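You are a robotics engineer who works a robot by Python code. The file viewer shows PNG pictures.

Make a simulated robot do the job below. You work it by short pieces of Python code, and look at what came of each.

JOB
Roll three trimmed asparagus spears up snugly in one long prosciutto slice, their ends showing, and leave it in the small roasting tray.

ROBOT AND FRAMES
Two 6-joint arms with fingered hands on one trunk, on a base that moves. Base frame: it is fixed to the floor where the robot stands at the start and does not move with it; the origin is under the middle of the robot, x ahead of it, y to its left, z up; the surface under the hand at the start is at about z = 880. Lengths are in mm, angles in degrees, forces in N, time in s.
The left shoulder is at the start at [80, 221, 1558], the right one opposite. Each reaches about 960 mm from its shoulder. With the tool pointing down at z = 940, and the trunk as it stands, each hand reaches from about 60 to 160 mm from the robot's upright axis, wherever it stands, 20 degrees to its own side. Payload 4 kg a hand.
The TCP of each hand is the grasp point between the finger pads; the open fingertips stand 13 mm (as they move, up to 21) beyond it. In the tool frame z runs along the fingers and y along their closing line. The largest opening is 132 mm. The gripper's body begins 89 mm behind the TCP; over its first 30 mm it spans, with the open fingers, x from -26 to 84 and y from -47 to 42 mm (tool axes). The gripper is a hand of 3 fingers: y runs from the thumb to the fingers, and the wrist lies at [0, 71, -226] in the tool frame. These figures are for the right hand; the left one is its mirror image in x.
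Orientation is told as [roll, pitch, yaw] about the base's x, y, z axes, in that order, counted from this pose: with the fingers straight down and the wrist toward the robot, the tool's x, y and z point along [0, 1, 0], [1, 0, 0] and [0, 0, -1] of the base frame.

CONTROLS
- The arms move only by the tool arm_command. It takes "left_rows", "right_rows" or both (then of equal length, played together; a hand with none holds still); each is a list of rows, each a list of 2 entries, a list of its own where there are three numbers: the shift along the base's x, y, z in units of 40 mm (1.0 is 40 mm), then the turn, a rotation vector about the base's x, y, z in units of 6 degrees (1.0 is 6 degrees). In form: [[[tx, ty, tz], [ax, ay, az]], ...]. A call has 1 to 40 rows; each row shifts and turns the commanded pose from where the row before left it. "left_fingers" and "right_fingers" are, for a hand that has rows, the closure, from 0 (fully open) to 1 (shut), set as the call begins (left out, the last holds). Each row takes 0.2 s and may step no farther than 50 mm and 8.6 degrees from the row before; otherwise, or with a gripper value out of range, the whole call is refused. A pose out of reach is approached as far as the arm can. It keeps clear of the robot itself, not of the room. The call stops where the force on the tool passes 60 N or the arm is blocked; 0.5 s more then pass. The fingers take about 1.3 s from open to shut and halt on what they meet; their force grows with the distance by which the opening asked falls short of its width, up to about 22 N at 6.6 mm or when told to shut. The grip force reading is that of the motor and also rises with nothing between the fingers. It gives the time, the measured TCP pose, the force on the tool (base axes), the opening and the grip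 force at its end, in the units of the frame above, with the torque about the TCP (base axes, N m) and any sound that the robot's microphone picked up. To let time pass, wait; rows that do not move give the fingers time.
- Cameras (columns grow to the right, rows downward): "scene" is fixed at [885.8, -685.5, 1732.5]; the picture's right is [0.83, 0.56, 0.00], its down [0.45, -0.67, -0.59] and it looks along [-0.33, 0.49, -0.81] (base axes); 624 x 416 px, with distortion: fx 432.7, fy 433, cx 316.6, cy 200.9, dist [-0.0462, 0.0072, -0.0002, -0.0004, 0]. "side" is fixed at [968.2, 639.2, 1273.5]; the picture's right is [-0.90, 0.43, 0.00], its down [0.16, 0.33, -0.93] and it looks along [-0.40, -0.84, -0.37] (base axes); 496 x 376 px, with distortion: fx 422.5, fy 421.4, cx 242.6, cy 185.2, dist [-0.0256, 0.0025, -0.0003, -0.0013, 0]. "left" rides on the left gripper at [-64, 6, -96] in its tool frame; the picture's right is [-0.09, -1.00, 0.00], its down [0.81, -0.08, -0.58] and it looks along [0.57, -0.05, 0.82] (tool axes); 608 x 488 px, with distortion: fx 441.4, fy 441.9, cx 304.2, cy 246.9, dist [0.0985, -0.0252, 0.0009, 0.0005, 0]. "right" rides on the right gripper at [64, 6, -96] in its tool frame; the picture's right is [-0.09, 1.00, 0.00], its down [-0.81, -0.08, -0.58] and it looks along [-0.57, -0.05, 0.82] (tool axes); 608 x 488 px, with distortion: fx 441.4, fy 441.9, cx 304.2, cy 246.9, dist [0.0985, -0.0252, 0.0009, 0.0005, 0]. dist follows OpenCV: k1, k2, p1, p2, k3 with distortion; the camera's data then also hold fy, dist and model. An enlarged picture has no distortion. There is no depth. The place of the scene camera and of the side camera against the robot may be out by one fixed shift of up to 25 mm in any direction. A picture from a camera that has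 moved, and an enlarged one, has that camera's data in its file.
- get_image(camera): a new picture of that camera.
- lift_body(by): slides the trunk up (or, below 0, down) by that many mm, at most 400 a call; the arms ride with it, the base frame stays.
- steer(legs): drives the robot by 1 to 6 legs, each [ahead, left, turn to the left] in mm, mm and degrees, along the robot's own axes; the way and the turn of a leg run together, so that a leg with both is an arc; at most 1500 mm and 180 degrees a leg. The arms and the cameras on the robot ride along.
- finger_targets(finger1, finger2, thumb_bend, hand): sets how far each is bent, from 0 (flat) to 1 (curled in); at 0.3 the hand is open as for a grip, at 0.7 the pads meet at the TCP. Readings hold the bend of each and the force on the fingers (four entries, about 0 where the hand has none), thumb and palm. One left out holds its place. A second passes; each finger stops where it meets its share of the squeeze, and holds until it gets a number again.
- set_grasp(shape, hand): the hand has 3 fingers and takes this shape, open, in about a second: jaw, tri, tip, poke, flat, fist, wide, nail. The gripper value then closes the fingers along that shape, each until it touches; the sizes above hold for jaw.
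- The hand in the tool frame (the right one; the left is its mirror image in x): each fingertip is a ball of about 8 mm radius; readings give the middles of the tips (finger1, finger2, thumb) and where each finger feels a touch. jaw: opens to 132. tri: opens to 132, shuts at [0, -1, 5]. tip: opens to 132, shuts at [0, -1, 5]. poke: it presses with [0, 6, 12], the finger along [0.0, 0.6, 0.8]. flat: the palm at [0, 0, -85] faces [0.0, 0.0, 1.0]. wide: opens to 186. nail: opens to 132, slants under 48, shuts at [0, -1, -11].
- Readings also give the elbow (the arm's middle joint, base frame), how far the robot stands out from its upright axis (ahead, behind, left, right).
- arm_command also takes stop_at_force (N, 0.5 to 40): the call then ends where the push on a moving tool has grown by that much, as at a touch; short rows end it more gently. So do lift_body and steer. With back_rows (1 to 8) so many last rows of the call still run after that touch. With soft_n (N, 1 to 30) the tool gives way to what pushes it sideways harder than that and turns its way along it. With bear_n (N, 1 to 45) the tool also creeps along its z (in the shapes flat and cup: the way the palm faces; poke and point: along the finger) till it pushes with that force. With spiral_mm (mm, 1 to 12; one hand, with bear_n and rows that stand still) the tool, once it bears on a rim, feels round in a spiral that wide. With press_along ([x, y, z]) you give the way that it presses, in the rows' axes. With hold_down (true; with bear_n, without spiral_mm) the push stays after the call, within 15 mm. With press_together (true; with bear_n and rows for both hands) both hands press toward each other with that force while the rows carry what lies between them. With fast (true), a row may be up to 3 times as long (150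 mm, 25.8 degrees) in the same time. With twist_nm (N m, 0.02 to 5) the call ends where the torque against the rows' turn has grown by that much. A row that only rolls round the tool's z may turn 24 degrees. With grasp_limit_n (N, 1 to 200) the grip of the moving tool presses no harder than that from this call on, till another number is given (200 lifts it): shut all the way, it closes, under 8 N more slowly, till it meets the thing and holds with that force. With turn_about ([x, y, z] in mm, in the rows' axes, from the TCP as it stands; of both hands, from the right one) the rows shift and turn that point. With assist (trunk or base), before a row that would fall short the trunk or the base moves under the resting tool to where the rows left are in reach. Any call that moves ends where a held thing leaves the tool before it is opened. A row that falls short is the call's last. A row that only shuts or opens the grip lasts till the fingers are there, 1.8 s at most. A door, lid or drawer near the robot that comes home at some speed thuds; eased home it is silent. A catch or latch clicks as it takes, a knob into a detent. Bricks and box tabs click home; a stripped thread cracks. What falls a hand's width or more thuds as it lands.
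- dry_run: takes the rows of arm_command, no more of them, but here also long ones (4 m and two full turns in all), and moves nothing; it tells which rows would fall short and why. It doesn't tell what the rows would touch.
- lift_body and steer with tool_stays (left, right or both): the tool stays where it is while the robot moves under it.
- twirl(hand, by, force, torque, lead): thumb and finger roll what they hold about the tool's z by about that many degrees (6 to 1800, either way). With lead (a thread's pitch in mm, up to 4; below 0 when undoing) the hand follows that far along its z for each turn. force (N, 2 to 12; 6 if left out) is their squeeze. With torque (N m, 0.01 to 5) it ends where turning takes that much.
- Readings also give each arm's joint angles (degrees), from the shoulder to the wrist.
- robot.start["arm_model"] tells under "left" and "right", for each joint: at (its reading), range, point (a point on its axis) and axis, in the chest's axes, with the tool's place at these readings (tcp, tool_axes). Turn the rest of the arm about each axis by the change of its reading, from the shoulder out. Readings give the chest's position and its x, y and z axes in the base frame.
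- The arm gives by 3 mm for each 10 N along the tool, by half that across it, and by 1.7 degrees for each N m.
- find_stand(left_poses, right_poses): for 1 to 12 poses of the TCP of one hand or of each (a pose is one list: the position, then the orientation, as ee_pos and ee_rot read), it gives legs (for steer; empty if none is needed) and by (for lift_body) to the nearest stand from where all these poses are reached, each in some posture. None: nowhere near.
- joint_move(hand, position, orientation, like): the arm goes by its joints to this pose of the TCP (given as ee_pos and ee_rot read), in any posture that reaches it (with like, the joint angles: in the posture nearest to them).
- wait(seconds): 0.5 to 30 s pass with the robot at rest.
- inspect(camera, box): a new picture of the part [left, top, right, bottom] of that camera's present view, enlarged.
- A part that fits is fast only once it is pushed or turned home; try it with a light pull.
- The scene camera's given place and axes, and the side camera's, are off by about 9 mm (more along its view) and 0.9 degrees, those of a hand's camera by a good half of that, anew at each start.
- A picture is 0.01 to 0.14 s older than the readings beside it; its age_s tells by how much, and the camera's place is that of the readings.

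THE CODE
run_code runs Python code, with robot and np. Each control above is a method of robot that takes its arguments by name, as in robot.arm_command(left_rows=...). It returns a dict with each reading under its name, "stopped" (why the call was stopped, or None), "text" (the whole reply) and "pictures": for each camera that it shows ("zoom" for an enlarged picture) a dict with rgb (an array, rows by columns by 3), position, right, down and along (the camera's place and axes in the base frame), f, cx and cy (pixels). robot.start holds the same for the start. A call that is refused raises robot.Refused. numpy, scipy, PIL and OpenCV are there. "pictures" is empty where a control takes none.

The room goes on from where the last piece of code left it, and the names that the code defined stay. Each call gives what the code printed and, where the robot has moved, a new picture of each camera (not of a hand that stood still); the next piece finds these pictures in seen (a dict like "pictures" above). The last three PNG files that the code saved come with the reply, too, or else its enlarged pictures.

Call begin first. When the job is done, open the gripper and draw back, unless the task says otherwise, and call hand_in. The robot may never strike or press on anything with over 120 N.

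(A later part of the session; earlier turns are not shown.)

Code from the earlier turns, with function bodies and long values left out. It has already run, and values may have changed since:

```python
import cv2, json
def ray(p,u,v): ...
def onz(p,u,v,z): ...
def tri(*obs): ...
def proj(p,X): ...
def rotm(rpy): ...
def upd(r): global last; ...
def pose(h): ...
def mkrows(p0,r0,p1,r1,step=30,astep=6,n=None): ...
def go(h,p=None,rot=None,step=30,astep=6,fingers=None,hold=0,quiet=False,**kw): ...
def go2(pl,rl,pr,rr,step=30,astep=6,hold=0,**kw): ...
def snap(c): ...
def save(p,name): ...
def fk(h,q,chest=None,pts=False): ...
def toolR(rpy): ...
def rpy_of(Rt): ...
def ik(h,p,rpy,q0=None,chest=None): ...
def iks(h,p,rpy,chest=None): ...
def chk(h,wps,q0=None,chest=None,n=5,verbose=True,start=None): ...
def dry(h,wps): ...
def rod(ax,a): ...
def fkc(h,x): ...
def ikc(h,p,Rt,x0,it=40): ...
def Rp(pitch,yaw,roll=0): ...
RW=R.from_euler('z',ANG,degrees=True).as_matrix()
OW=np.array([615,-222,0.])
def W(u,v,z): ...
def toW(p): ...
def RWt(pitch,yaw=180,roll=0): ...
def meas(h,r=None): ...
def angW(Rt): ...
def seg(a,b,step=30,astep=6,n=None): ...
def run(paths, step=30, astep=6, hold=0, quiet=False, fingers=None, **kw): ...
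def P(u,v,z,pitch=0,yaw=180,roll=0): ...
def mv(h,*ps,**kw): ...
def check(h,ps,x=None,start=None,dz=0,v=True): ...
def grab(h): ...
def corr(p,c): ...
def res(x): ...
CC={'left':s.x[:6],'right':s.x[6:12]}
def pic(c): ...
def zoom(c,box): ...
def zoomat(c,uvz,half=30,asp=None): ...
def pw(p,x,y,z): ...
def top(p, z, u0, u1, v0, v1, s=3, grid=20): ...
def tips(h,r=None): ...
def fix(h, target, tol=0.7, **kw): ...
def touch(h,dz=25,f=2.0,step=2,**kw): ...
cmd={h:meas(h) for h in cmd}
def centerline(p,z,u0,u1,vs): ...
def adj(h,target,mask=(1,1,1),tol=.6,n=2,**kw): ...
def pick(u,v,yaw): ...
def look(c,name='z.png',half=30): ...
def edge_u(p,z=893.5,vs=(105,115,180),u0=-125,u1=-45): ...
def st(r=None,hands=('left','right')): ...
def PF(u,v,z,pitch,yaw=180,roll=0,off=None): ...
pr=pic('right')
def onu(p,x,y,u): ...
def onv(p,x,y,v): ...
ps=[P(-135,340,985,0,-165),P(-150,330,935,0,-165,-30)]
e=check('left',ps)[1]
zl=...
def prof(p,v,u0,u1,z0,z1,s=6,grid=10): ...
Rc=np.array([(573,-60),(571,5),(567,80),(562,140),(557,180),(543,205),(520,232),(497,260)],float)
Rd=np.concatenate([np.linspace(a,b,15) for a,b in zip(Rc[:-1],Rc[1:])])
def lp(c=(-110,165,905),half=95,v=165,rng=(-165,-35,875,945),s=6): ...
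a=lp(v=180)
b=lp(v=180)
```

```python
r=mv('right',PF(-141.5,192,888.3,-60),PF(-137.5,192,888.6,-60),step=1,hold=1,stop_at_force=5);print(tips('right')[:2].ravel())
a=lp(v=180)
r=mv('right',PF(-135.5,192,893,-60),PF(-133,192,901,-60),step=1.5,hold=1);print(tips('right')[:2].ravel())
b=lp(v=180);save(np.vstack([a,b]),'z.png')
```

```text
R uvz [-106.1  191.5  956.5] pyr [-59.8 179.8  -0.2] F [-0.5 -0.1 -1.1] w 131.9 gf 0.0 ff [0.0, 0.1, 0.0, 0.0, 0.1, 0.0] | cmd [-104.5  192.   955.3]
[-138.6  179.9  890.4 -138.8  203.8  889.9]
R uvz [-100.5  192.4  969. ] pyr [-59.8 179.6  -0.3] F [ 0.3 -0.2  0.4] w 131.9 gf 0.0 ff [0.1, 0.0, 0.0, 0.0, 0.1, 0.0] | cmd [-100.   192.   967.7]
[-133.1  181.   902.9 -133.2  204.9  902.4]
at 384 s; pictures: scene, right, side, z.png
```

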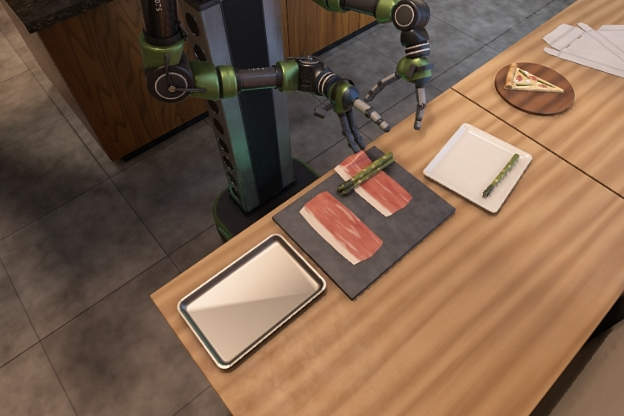

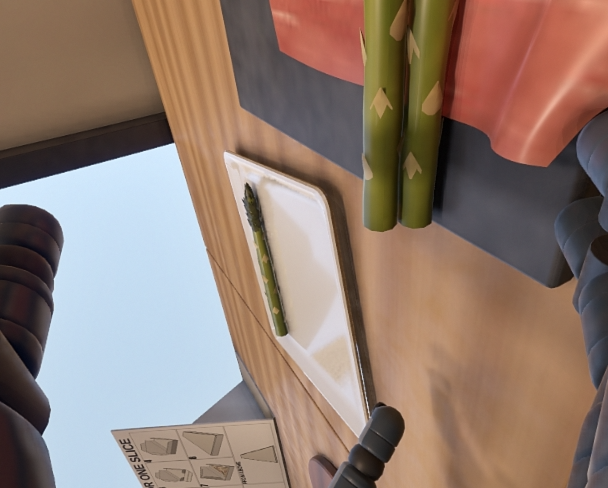

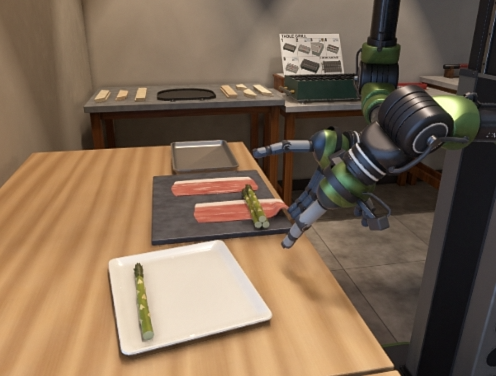

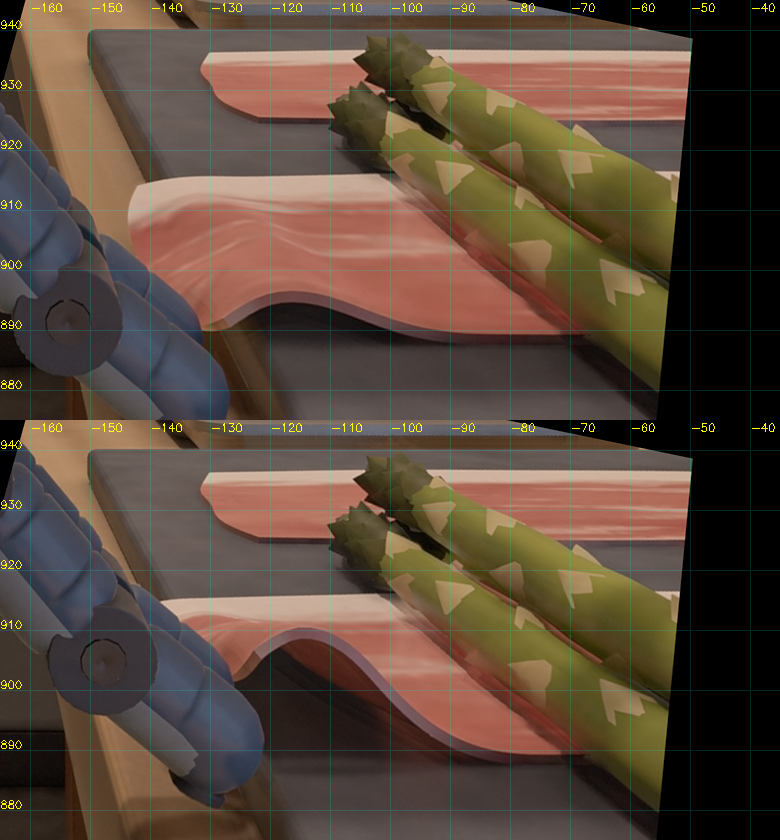

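```python
r=mv('right',PF(-131,190,912,-60),step=2,hold=1);print(tips('right')[:2].ravel())
a=lp(v=180,rng=(-165,-35,880,950))
r=mv('right',PF(-126,188,921,-60),step=2,hold=1);print(tips('right')[:2].ravel())
b=lp(v=180,rng=(-165,-35,880,950));save(np.vstack([a,b]),'z.png')
save(zoomat('scene',(-105,150,905),32),'s.png')
```

```text
R uvz [-99.6 190.3 978.8] pyr [-59.8 179.8  -0.2] F [0.  0.  0.4] w 131.9 gf 0.0 ff [0.1, 0.1, 0.1, 0.0, 0.0, 0.1] | cmd [-98.  190.  978.7]
[-132.1  178.8  912.7 -132.4  202.7  912.2]
R uvz [-94.3 188.7 989.2] pyr [-59.8 179.8  -0.2] F [ 0.7  0.2 -0.4] w 131.9 gf 0.1 ff [0.0, 0.1, 0.0, 0.0, 0.1, 0.0] | cmd [-93.  188.  987.7]
[-126.8  177.2  923.1 -127.   201.1  922.6]
at 390 s; pictures: scene, right, side, z.png, s.png
```

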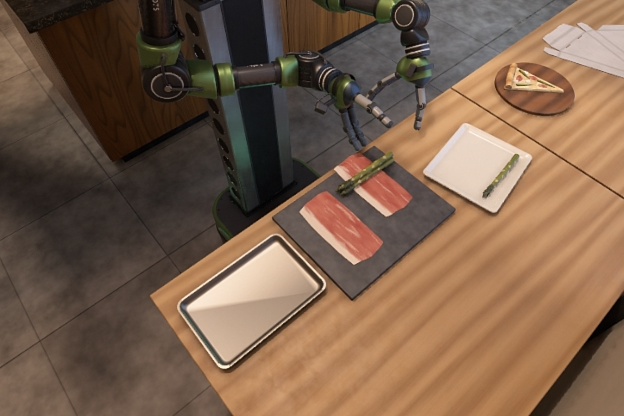

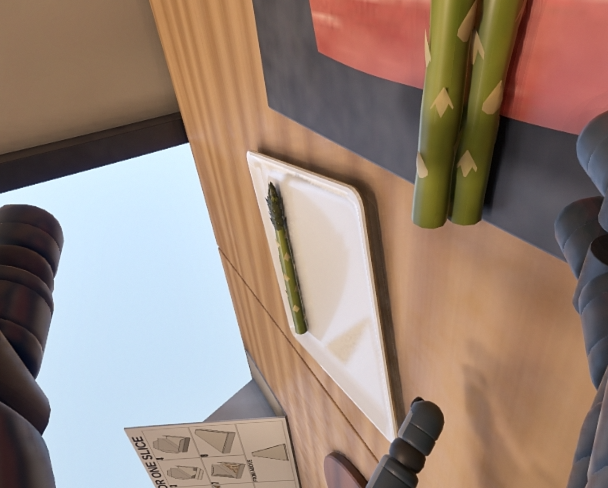

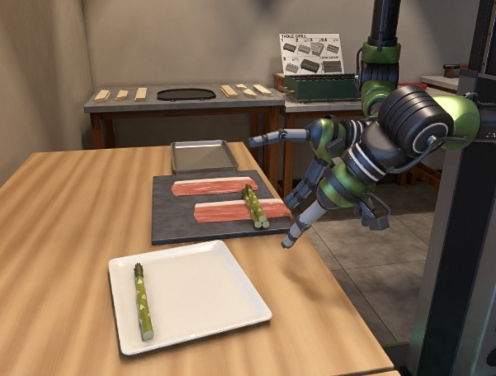

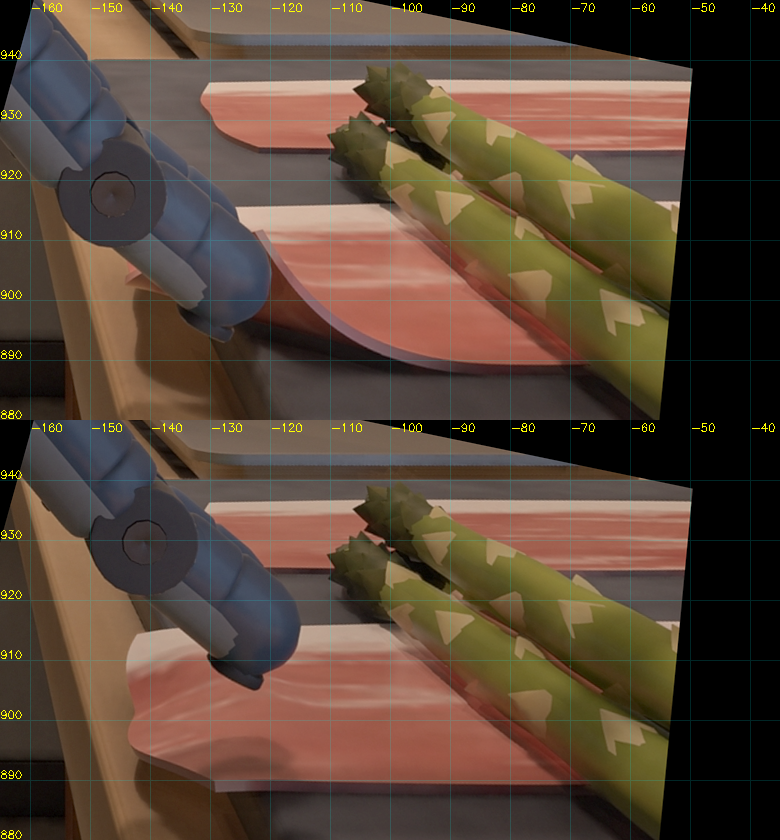

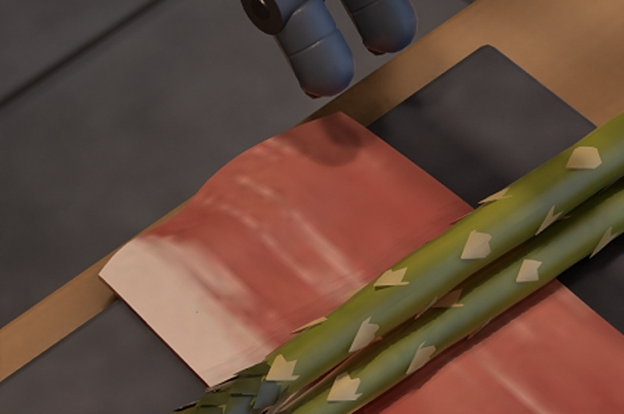

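```python
mv('right',PF(-152,192,905,-60),PF(-152,192,891,-60),step=6,hold=1,quiet=True);adj('right',PF(-152,192,890.3,-60))
mv('right',PF(-142,192,889.5,-60),PF(-141.5,192,888.3,-60),PF(-137.5,192,888.6,-60),step=1.5,hold=1,quiet=True);print(tips('right')[:2].ravel())
mv('right',PF(-135.5,192,893,-60),PF(-133,192,901,-60),PF(-131,190,911,-60),step=2,hold=1,quiet=True);print(tips('right')[:2].ravel())
a=lp(v=180,rng=(-165,-35,880,950))
mv('right',PF(-123,188,908,-60),step=2,hold=1,quiet=True);print(tips('right')[:2].ravel())
b=lp(v=180,rng=(-165,-35,880,950));save(np.vstack([a,b]),'z.png')
save(zoomat('scene',(-105,150,905),32),'s.png')
```

```text
[-137.   181.6  890.  -137.3  205.5  889.5]
[-129.7  178.1  914.  -129.9  202.   913.5]
[-124.7  177.5  910.3 -124.9  201.4  909.8]
at 401 s; pictures: scene, right, side, z.png, s.png
```

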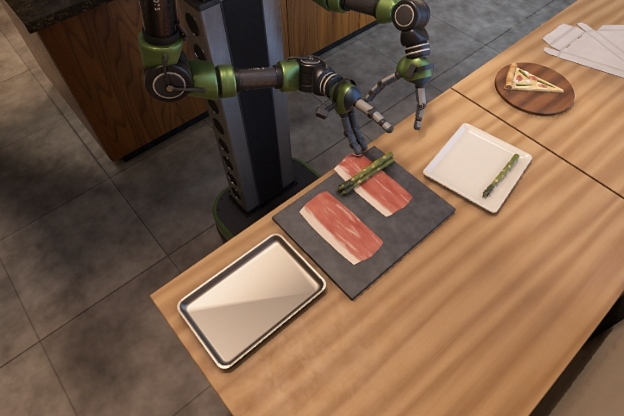

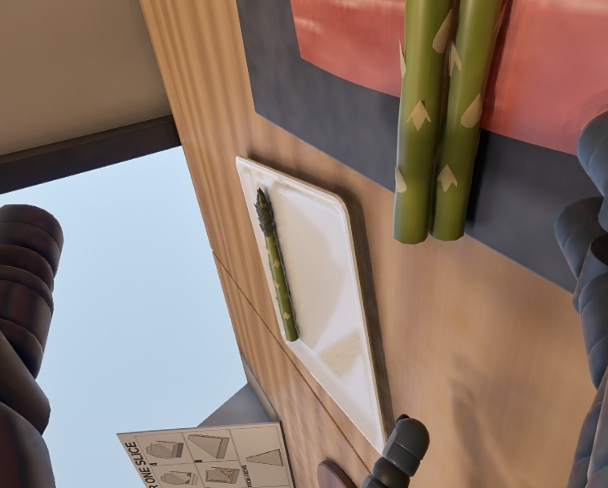

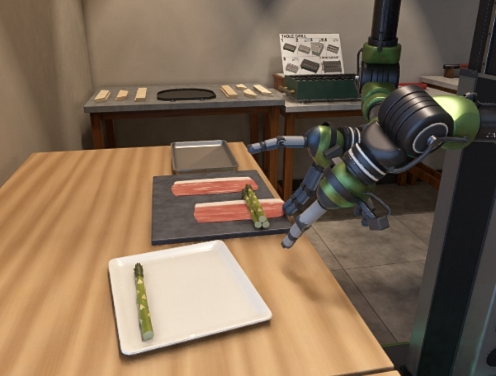

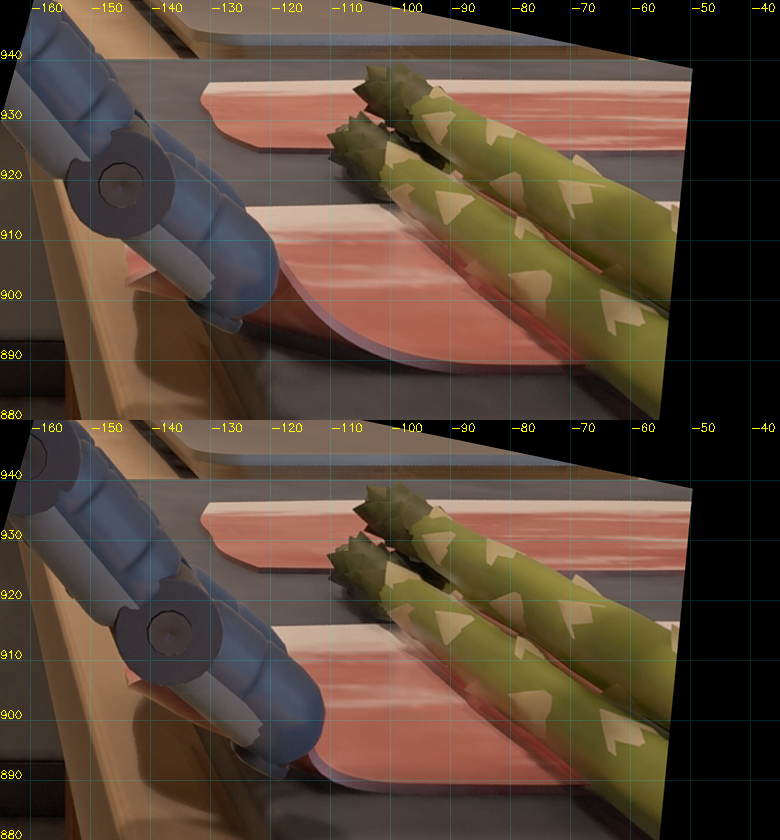

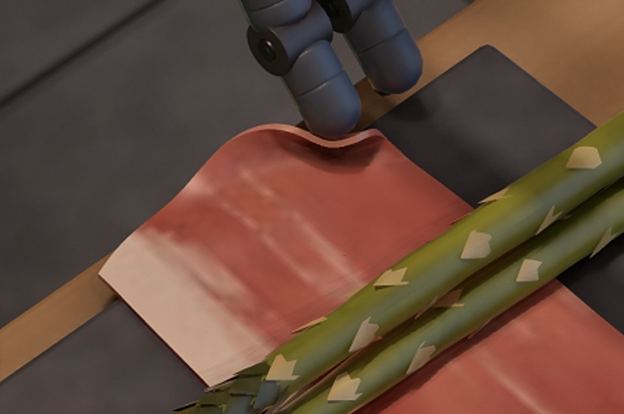

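```python
def two(c=(-105,150,905),v=170,rng=(-165,-35,880,950)):
    a=lp(v=v,rng=rng);b=zoomat('scene',c,32)['rgb'];b=cv2.resize(b,(int(b.shape[1]*a.shape[0]/b.shape[0]),a.shape[0]));return np.hstack([a,b])
mv('right',PF(-125,184,902,-60),step=2,hold=1,quiet=True);print(tips('right')[:2].ravel())
a=two()
mv('right',PF(-122,172,901.5,-60),step=2,hold=1,quiet=True);print(tips('right')[:2].ravel())
b=two();save(np.vstack([a,b]),'z.png')
```

```text
[-124.5  173.2  903.9 -124.6  197.1  903.4]
[-121.9  161.   902.9 -122.5  184.8  902.7]
at 404 s; pictures: scene, right, side, z.png
```

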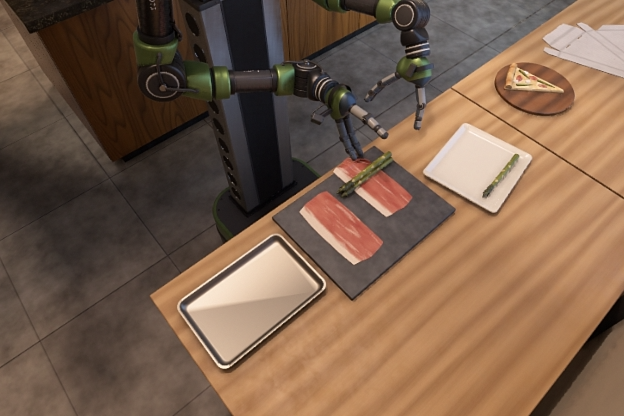

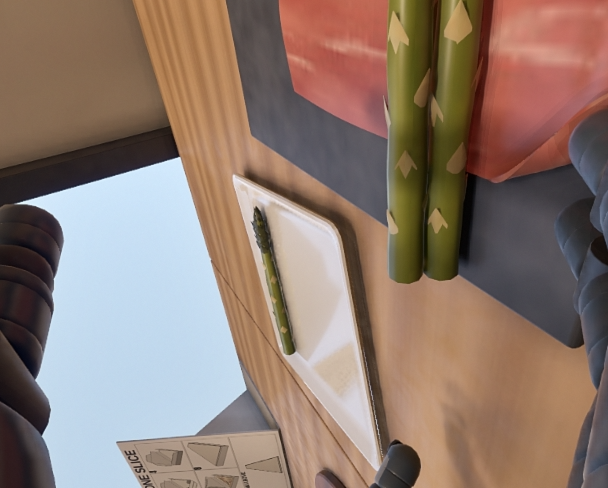

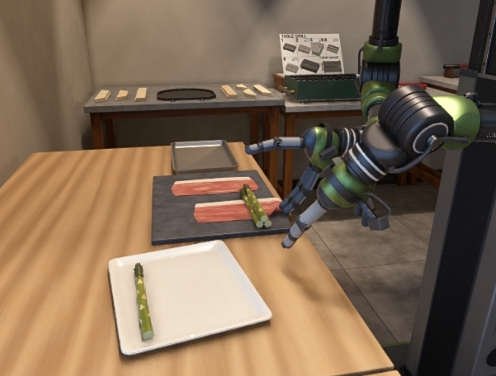

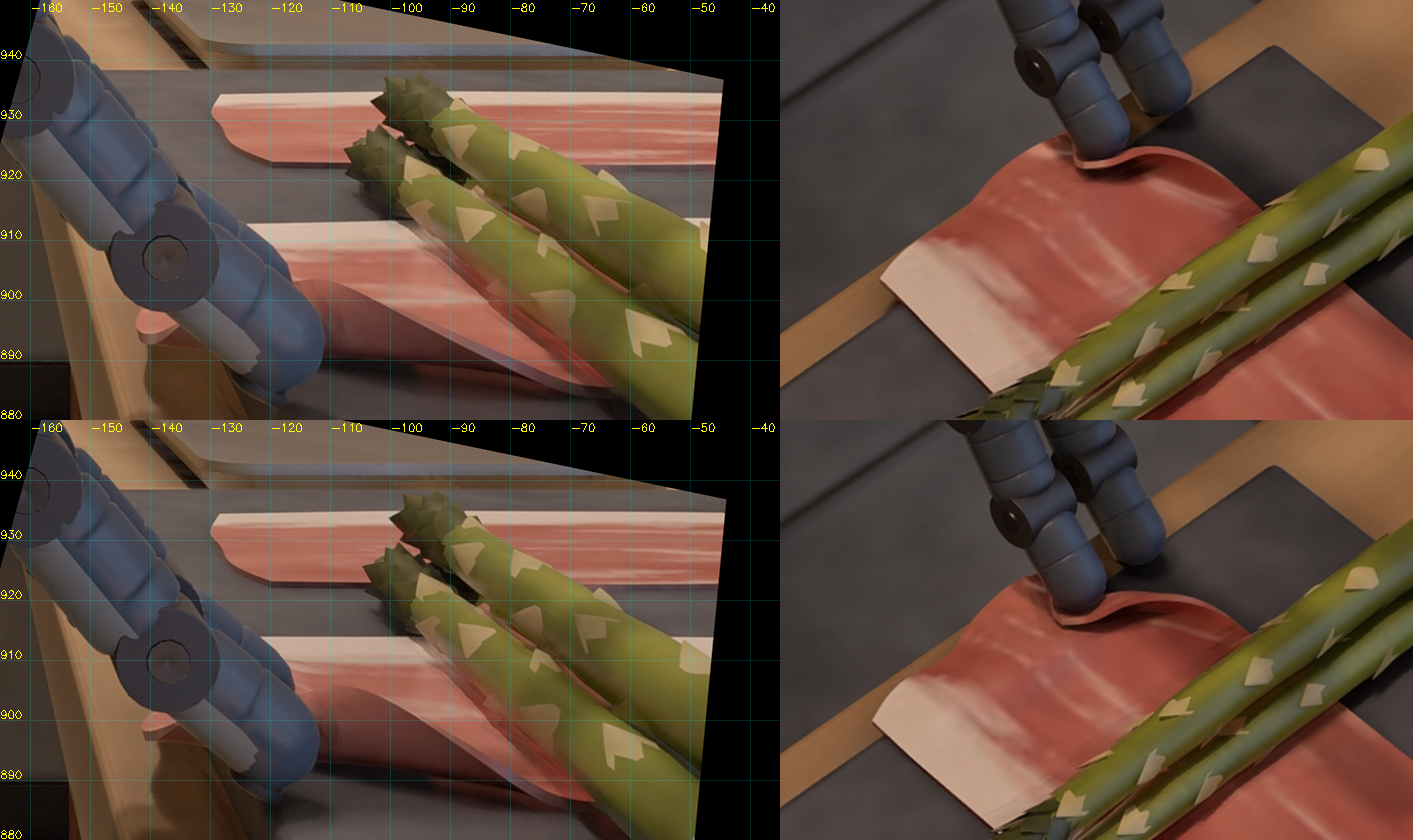

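```python
mv('right',PF(-125,184,902,-60),PF(-125,190,907,-60),PF(-134,194,910,-60),PF(-150,194,915,-60),step=3,hold=1,quiet=True)
mv('right',PF(-170,130,960,-30),P(-70,90,990,0,180,-15),step=20,quiet=True)
pr=corr(grab('right'),CC['right']);save(top(pr,895,-170,80,30,250,s=4),'t.png')
save(two(),'z.png')
```

```text
at 412 s; pictures: scene, right, side, t.png, z.png
```

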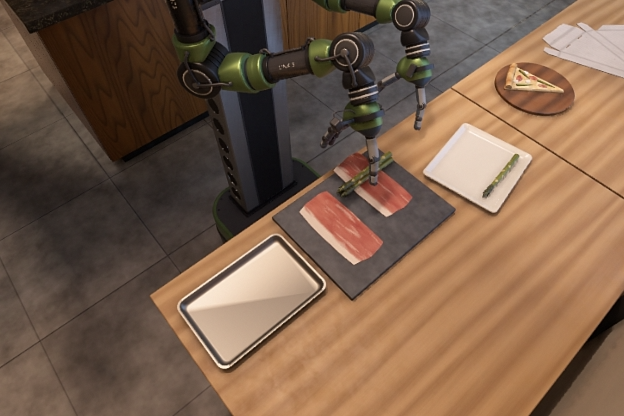

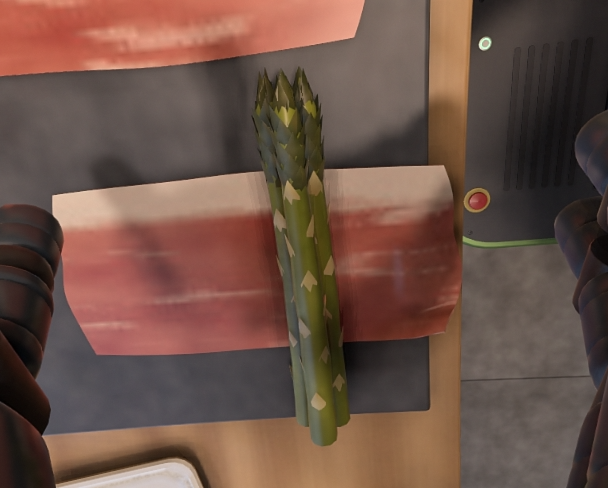

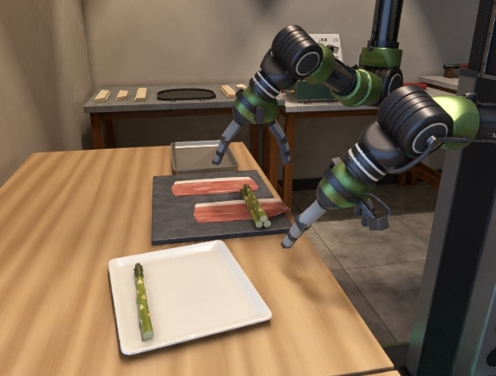

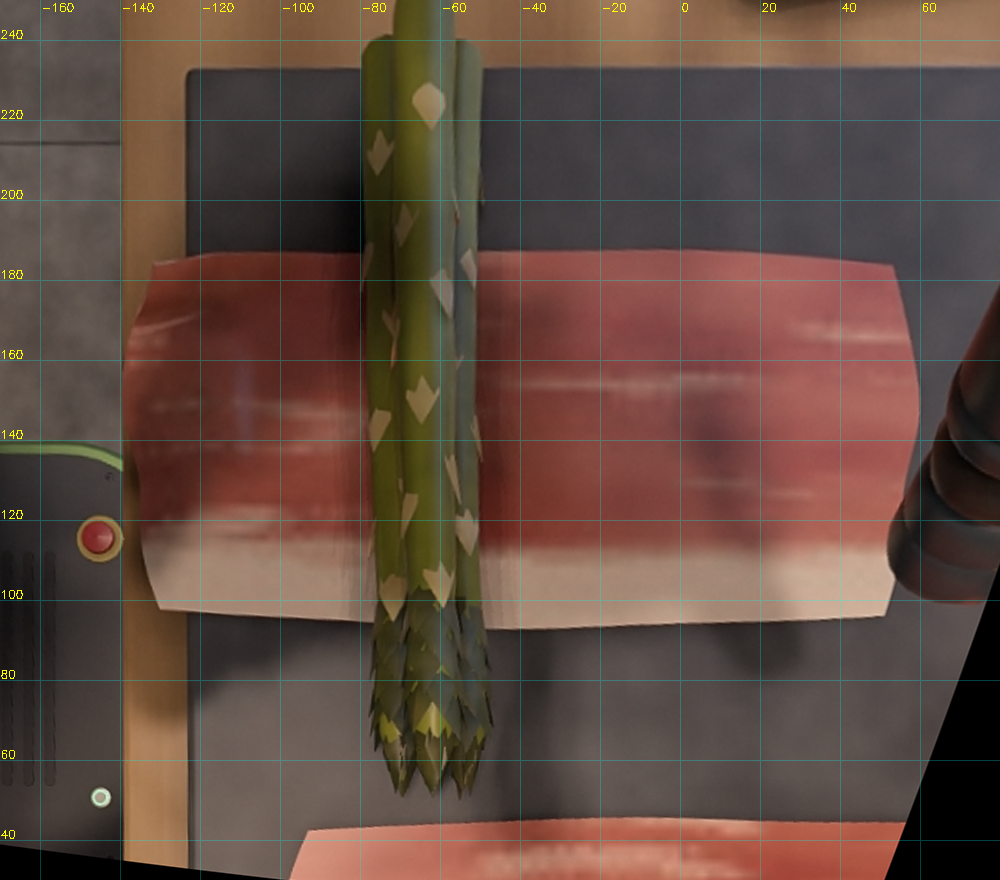

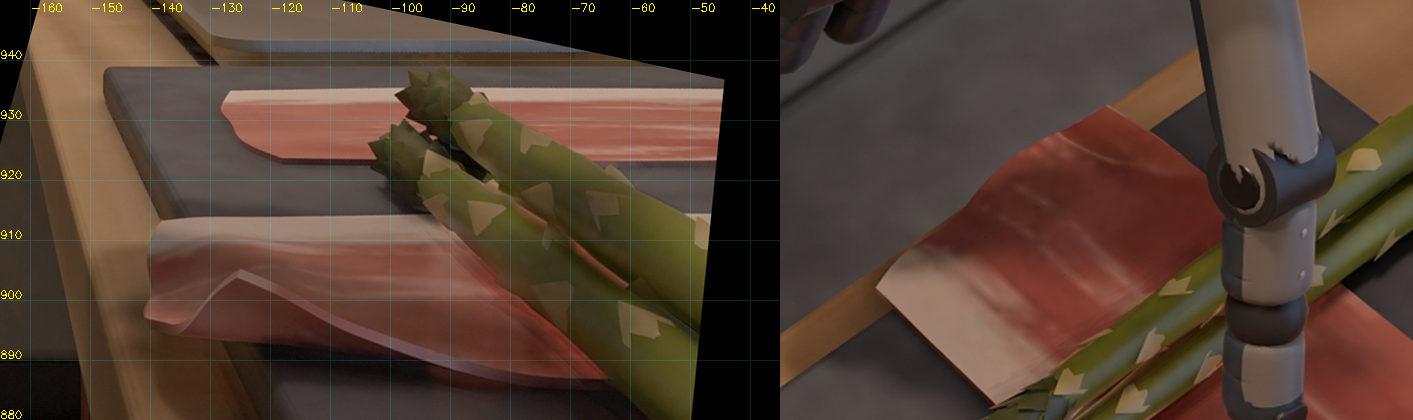

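```python
mv('right',P(-130,120,990,-10,180),quiet=True)
r=upd(robot.finger_targets(finger1=.69,finger2=.69,thumb_bend=.4,hand='right'));print(r['right_fingertips'],r['right_bend'])
FS=np.mean(np.array(r['right_fingertips'])[:2],0);print(FS)
ps=[PF(-165,147,925,-30,off=FS),PF(-158,147,897,-30,off=FS)]
e=check('right',ps+[PF(-140,147,890,-30,off=FS),PF(-100,147,940,0,off=FS),PF(-40,147,925,45,off=FS)])[1]
if e<1:
    mv('right',ps[0],quiet=True,step=15);mv('right',ps[1],step=6,hold=1,quiet=True);adj('right',ps[1]);st(hands=['right']);print(tips('right'))
    zl=zoomat('left',(-125,150,895),70);zs=zoomat('scene',(-125,150,895),28);pr=pic('right')
    save(np.hstack([zl['rgb'],cv2.copyMakeBorder(zs['rgb'],0,zl['rgb'].shape[0]-zs['rgb'].shape[0],0,0,0)]),'z.png')
```

```text
[[11.5, 66.6, 7.5], [-12.9, 65.9, 7.7], [0.4, -76.9, 1.5]] [0.34, 0.34, 0.32]
[-0.7 66.2  7.6]
right [-111.4  146.3  964.7] [-30. 180.  -0.] q [ -54.3  -21.3  117.6  -62.1  -59.6 -110.7] err 0.0
right [-104.4  146.3  936.7] [-30. 180.  -0.] q [ -53.   -20.4  112.4  -64.1  -56.4 -106.7] err 0.0
right [-86.4 146.3 929.7] [-30. 180.  -0.] q [ -49.8  -18.6  109.8  -63.5  -53.2 -107.6] err 0.0
right [-33.7 146.3 947.6] [  0. 180.  -0.] q [ -31.5    0.3  106.   -20.6  -72.  -148.2] err 0.0
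right [ 12.2 146.3 883.5] [ 45. 180.  -0.] q [ -19.8   38.7   36.     1.8  -79.5 -160.6] err 0.1
R uvz [-104.8  146.7  936.2] pyr [-30.1 179.9  -0.1] F [0.2 0.5 0.5] w 69.2 gf 0.2 ff [0.0, 0.0, 0.0, 0.1, 0.1, 0.0] | cmd [-104.4  146.3  936.7]
[[-119.8  134.4  914.8]
 [-120.8  159.3  914.2]
 [ -52.1  145.9  961.7]]
at 420 s; pictures: scene, right, side, z.png
```

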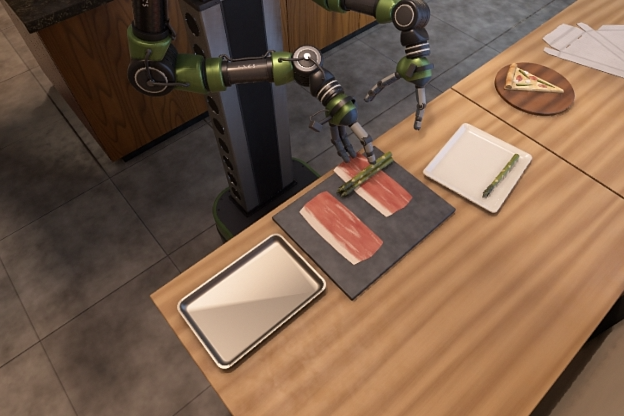

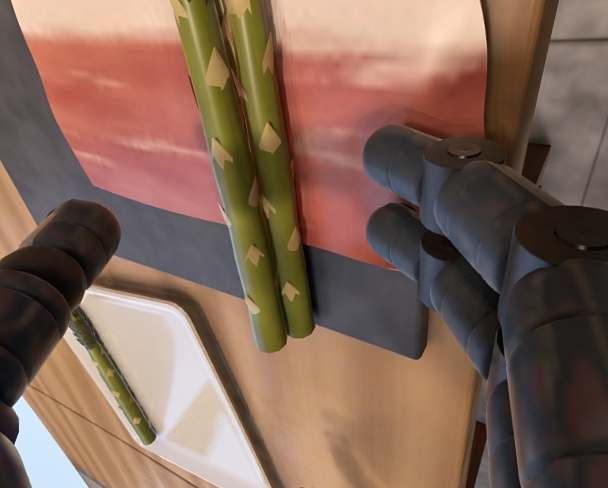

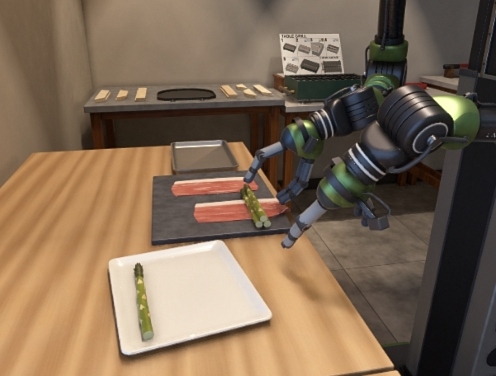

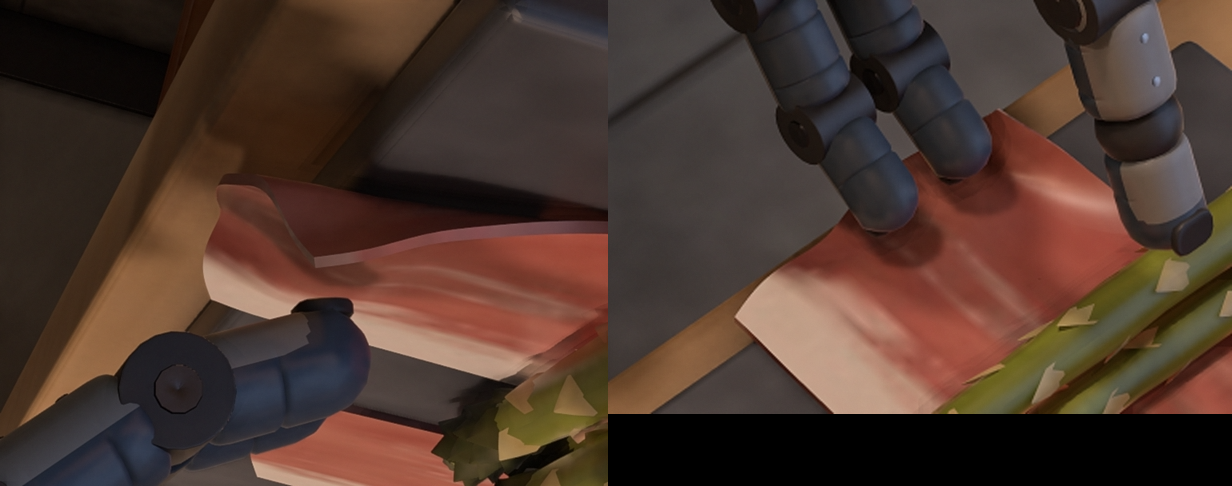

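```python
mv('right',(cmd['right'][0]+RW@[-30,0,15],cmd['right'][1]),step=10,quiet=True,grasp_limit_n=10,hold=3)
r=upd(robot.finger_targets(finger1=.69,finger2=.69,thumb_bend=.4,hand='right'))
r=upd(robot.wait(seconds=1.0));print(r['right_fingertips'],r['right_bend'])
FS=np.mean(np.array(r['right_fingertips'])[:2],0);print(FS)
ps=[PF(-165,147,925,-30,off=FS),PF(-158,147,897,-30,off=FS)]
e=check('right',ps+[PF(-140,147,890,-30,off=FS),PF(-100,147,940,0,off=FS),PF(-40,147,925,45,off=FS)])[1]
if e<1:
    mv('right',ps[0],quiet=True,step=15);mv('right',ps[1],step=6,hold=1,quiet=True);adj('right',ps[1]);st(hands=['right']);print(tips('right'))
    zl=zoomat('left',(-125,150,895),70);zs=zoomat('scene',(-125,150,895),28);pr=pic('right')
    save(np.hstack([zl['rgb'],cv2.copyMakeBorder(zs['rgb'],0,zl['rgb'].shape[0]-zs['rgb'].shape[0],0,0,0)]),'z.png')
```

```text
[[12.3, 9.9, 6.4], [-12.2, 8.6, 5.4], [0.7, -58.4, 4.4]] [0.68, 0.69, 0.4]
[0.1 9.2 5.9]
right [-159.9  147.   934.7] [-30. 180.  -0.] q [-64.7 -24.8 115.  -67.8 -66.4 -99.5] err 0.1
right [-152.9  147.   906.7] [-30. 180.  -0.] q [-63.1 -23.7 109.6 -69.4 -63.4 -95.7] err 0.0
right [-134.9  147.   899.7] [-30. 180.  -0.] q [-59.2 -22.2 107.4 -69.4 -59.4 -96.5] err 0.0
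right [-90.7 147.  945.9] [  0. 180.  -0.] q [ -36.7   -6.8  113.2  -23.5  -74.  -143.4] err 0.0
right [-29.3 147.  922.6] [ 45. 180.  -0.] q [ -21.4   26.9   62.8    1.9  -94.5 -158.6] err 0.0
R uvz [-152.8  147.1  906.6] pyr [-30.1 179.8  -0. ] F [-0.4  0.4  0.5] w 55.0 gf 0.1 ff [0.0, 0.0, 0.0, 0.1, 0.0, 0.1] | cmd [-152.9  147.   906.7]
[[-158.2  134.8  896.1]
 [-157.5  159.3  897.6]
 [-100.   146.2  932.1]]
at 425 s; pictures: scene, right, side, z.png
```

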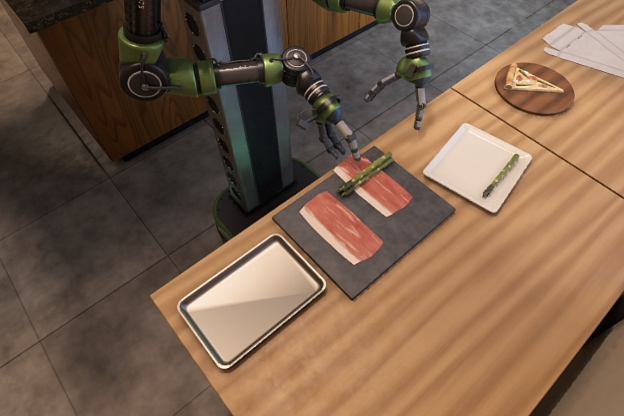

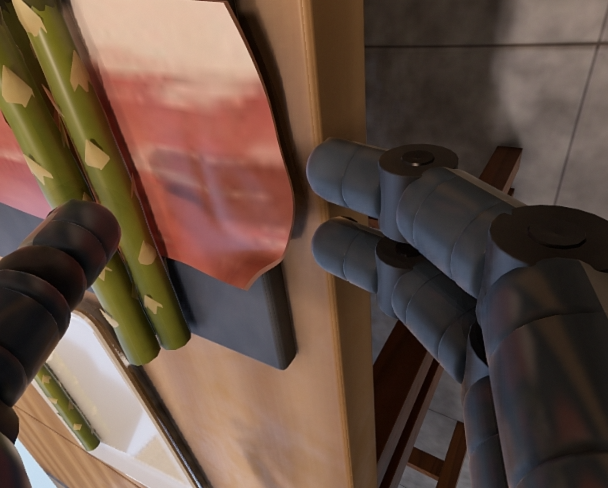

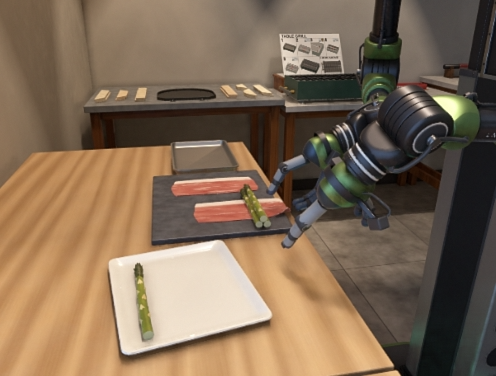

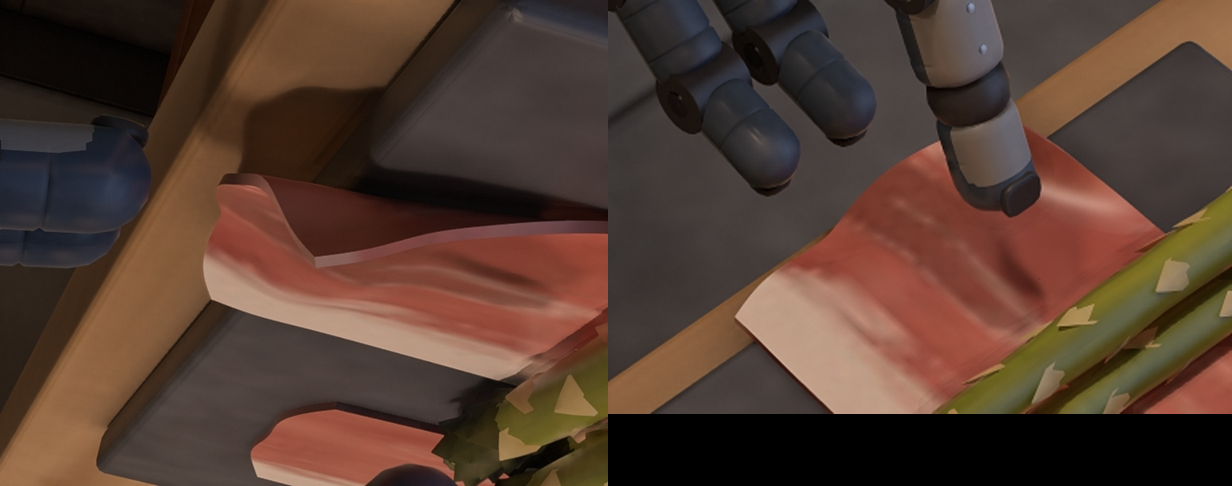

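```python
def dense(c,n=20):
    c=np.array(c,float);return np.concatenate([np.linspace(a,b,n,endpoint=False) for a,b in zip(c[:-1],c[1:])]+[c[-1:]])
Ld=dense([(211,299),(204,270),(208,240),(220,210),(218,190),(235,183),(262,187),(285,222),(315,267)])
for xy in [(224,2),(240,30),(255,65),(268,100),(277,140),(286,175),(291,205),(287,240),(279,260),(262,272),(247,289)]:
    c=[tri((pr,*xy),(zl,*q)) for q in Ld];e=np.array([k[1][0] for k in c]);i=int(np.argmin(e))
    print(xy,toW(c[i][0]),c[i][1],[toW(c[j][0]).round(0).tolist() for j in np.where(e<.4)[0][[0,-1]]] if (e<.4).any() else '')
```

```text
(224, 2) [-130.1   99.   892. ] [0.0, 0.0] [[-130.0, 99.0, 892.0], [-118.0, 101.0, 878.0]]
(240, 30) [-121.8  107.5  877.7] [0.0, 0.0] [[-132.0, 105.0, 891.0], [-122.0, 108.0, 878.0]]
(255, 65) [-134.3  113.   889.8] [0.0, 0.0] [[-134.0, 113.0, 890.0], [-125.0, 116.0, 879.0]]
(268, 100) [-135.7  121.9  888.4] [0.0, 0.0] [[-136.0, 122.0, 889.0], [-129.0, 125.0, 880.0]]
(277, 140) [-136.6  132.8  888.3] [0.0, 0.0] [[-137.0, 132.0, 889.0], [-132.0, 136.0, 883.0]]
(286, 175) [-138.4  143.   888.8] [0.0, 0.0] [[-138.0, 143.0, 889.0], [-136.0, 145.0, 886.0]]
(291, 205) [-140.   151.8  890.6] [0.0, 0.0] [[-140.0, 152.0, 891.0], [-139.0, 153.0, 889.0]]
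(287, 240) [-140.4  161.   895.8] [0.0, 0.0] [[-140.0, 161.0, 896.0], [-138.0, 164.0, 893.0]]
(279, 260) [-141.3  163.8  902.2] [0.0, 0.0] [[-141.0, 163.0, 903.0], [-136.0, 170.0, 896.0]]
(262, 272) [-139.7  164.   908.7] [0.0, 0.0] [[-140.0, 164.0, 909.0], [-132.0, 173.0, 900.0]]
(247, 289) [-128.9  177.   905.2] [0.1, 0.1] [[-129.0, 177.0, 905.0], [-129.0, 177.0, 905.0]]
at 425 s; pictures: none, as the robot has not moved
```

```python
def pf(u,v,z,p=-30): return PF(u,v,z,p,off=FS)
def three(c=(-110,150,905),v=160,rng=(-165,-45,880,950)):
    a=lp(v=v,rng=rng,s=5);b=zoomat('scene',c,32)['rgb'];d=snap('right')['rgb']
    f=lambda b:cv2.resize(b,(int(b.shape[1]*a.shape[0]/b.shape[0]),a.shape[0]));return np.hstack([a,f(b),f(d)])
mv('right',pf(-154,152,890),step=3,hold=1,quiet=True);adj('right',pf(-153,152,889.8));print(tips('right')[:2].ravel())
mv('right',pf(-143.5,152,889.3),step=1.5,hold=1,stop_at_force=6);print(tips('right')[:2].ravel())
a=three()
mv('right',pf(-141,152,894),pf(-138.5,152,902),step=2,hold=1,quiet=True);print(tips('right')[:2].ravel())
b=three();save(np.vstack([a,b]),'z.png')
```

```text
[-153.1  139.   888.2 -152.4  163.5  889.7]
R uvz [-138.5  149.4  899.6] pyr [-30.1 179.8  -0.1] F [-0.3  0.2  0.4] w 55.0 gf 0.0 ff [0.1, 0.1, 0.0, 0.0, 0.0, 0.0] | cmd [-138.4  152.   899. ]
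[-143.9  137.2  889.1 -143.2  161.7  890.6]
[-138.9  138.4  901.7 -138.2  162.9  903.2]
at 432 s; pictures: scene, right, side, z.png
```

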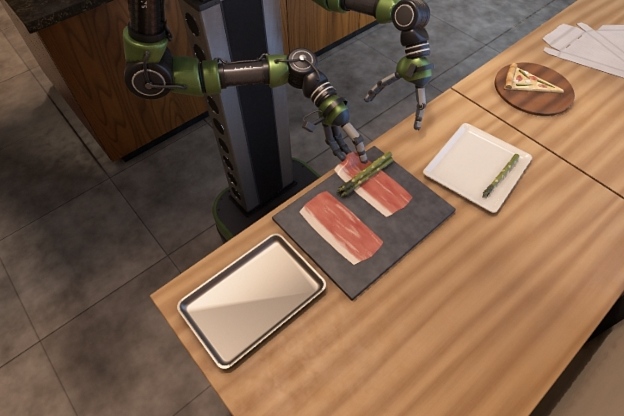

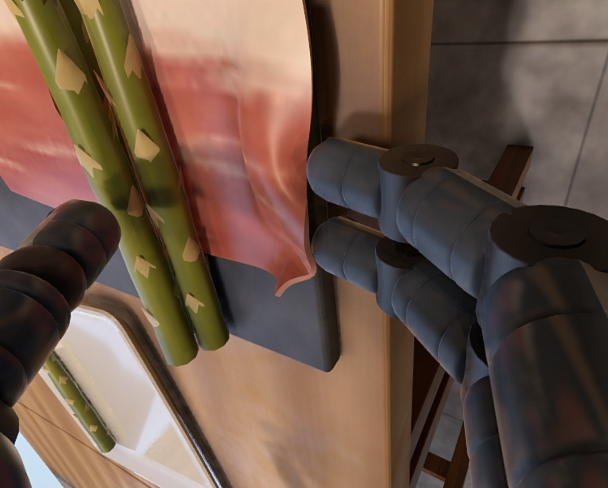

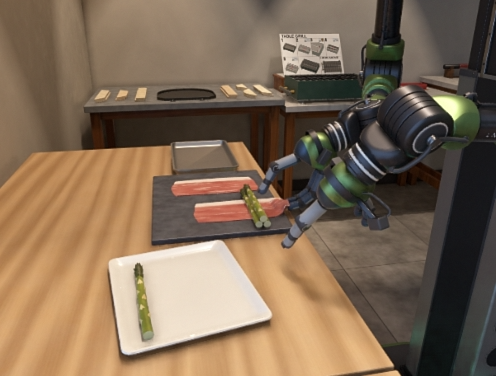

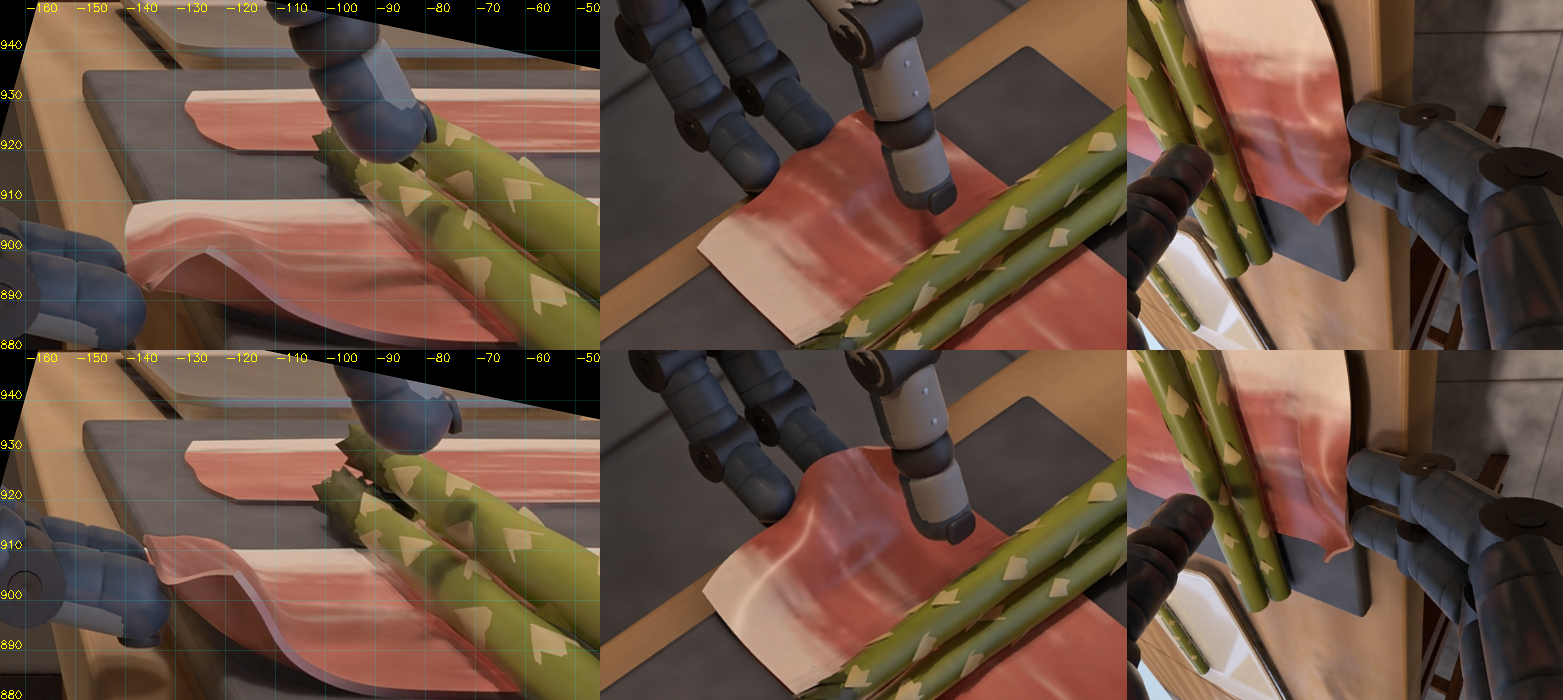

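```python
mv('right',pf(-136.5,152,909),step=2,hold=1,quiet=True);print(tips('right')[:2].ravel())
a=three()
mv('right',pf(-133,152,914),step=2,hold=1,quiet=True);print(tips('right')[:2].ravel())
b=three();save(np.vstack([a,b]),'z.png')
```

```text
[-135.2  138.   908.5 -134.5  162.5  910. ]
[-132.1  140.   913.1 -131.4  164.5  914.6]
at 434 s; pictures: scene, right, side, z.png
```

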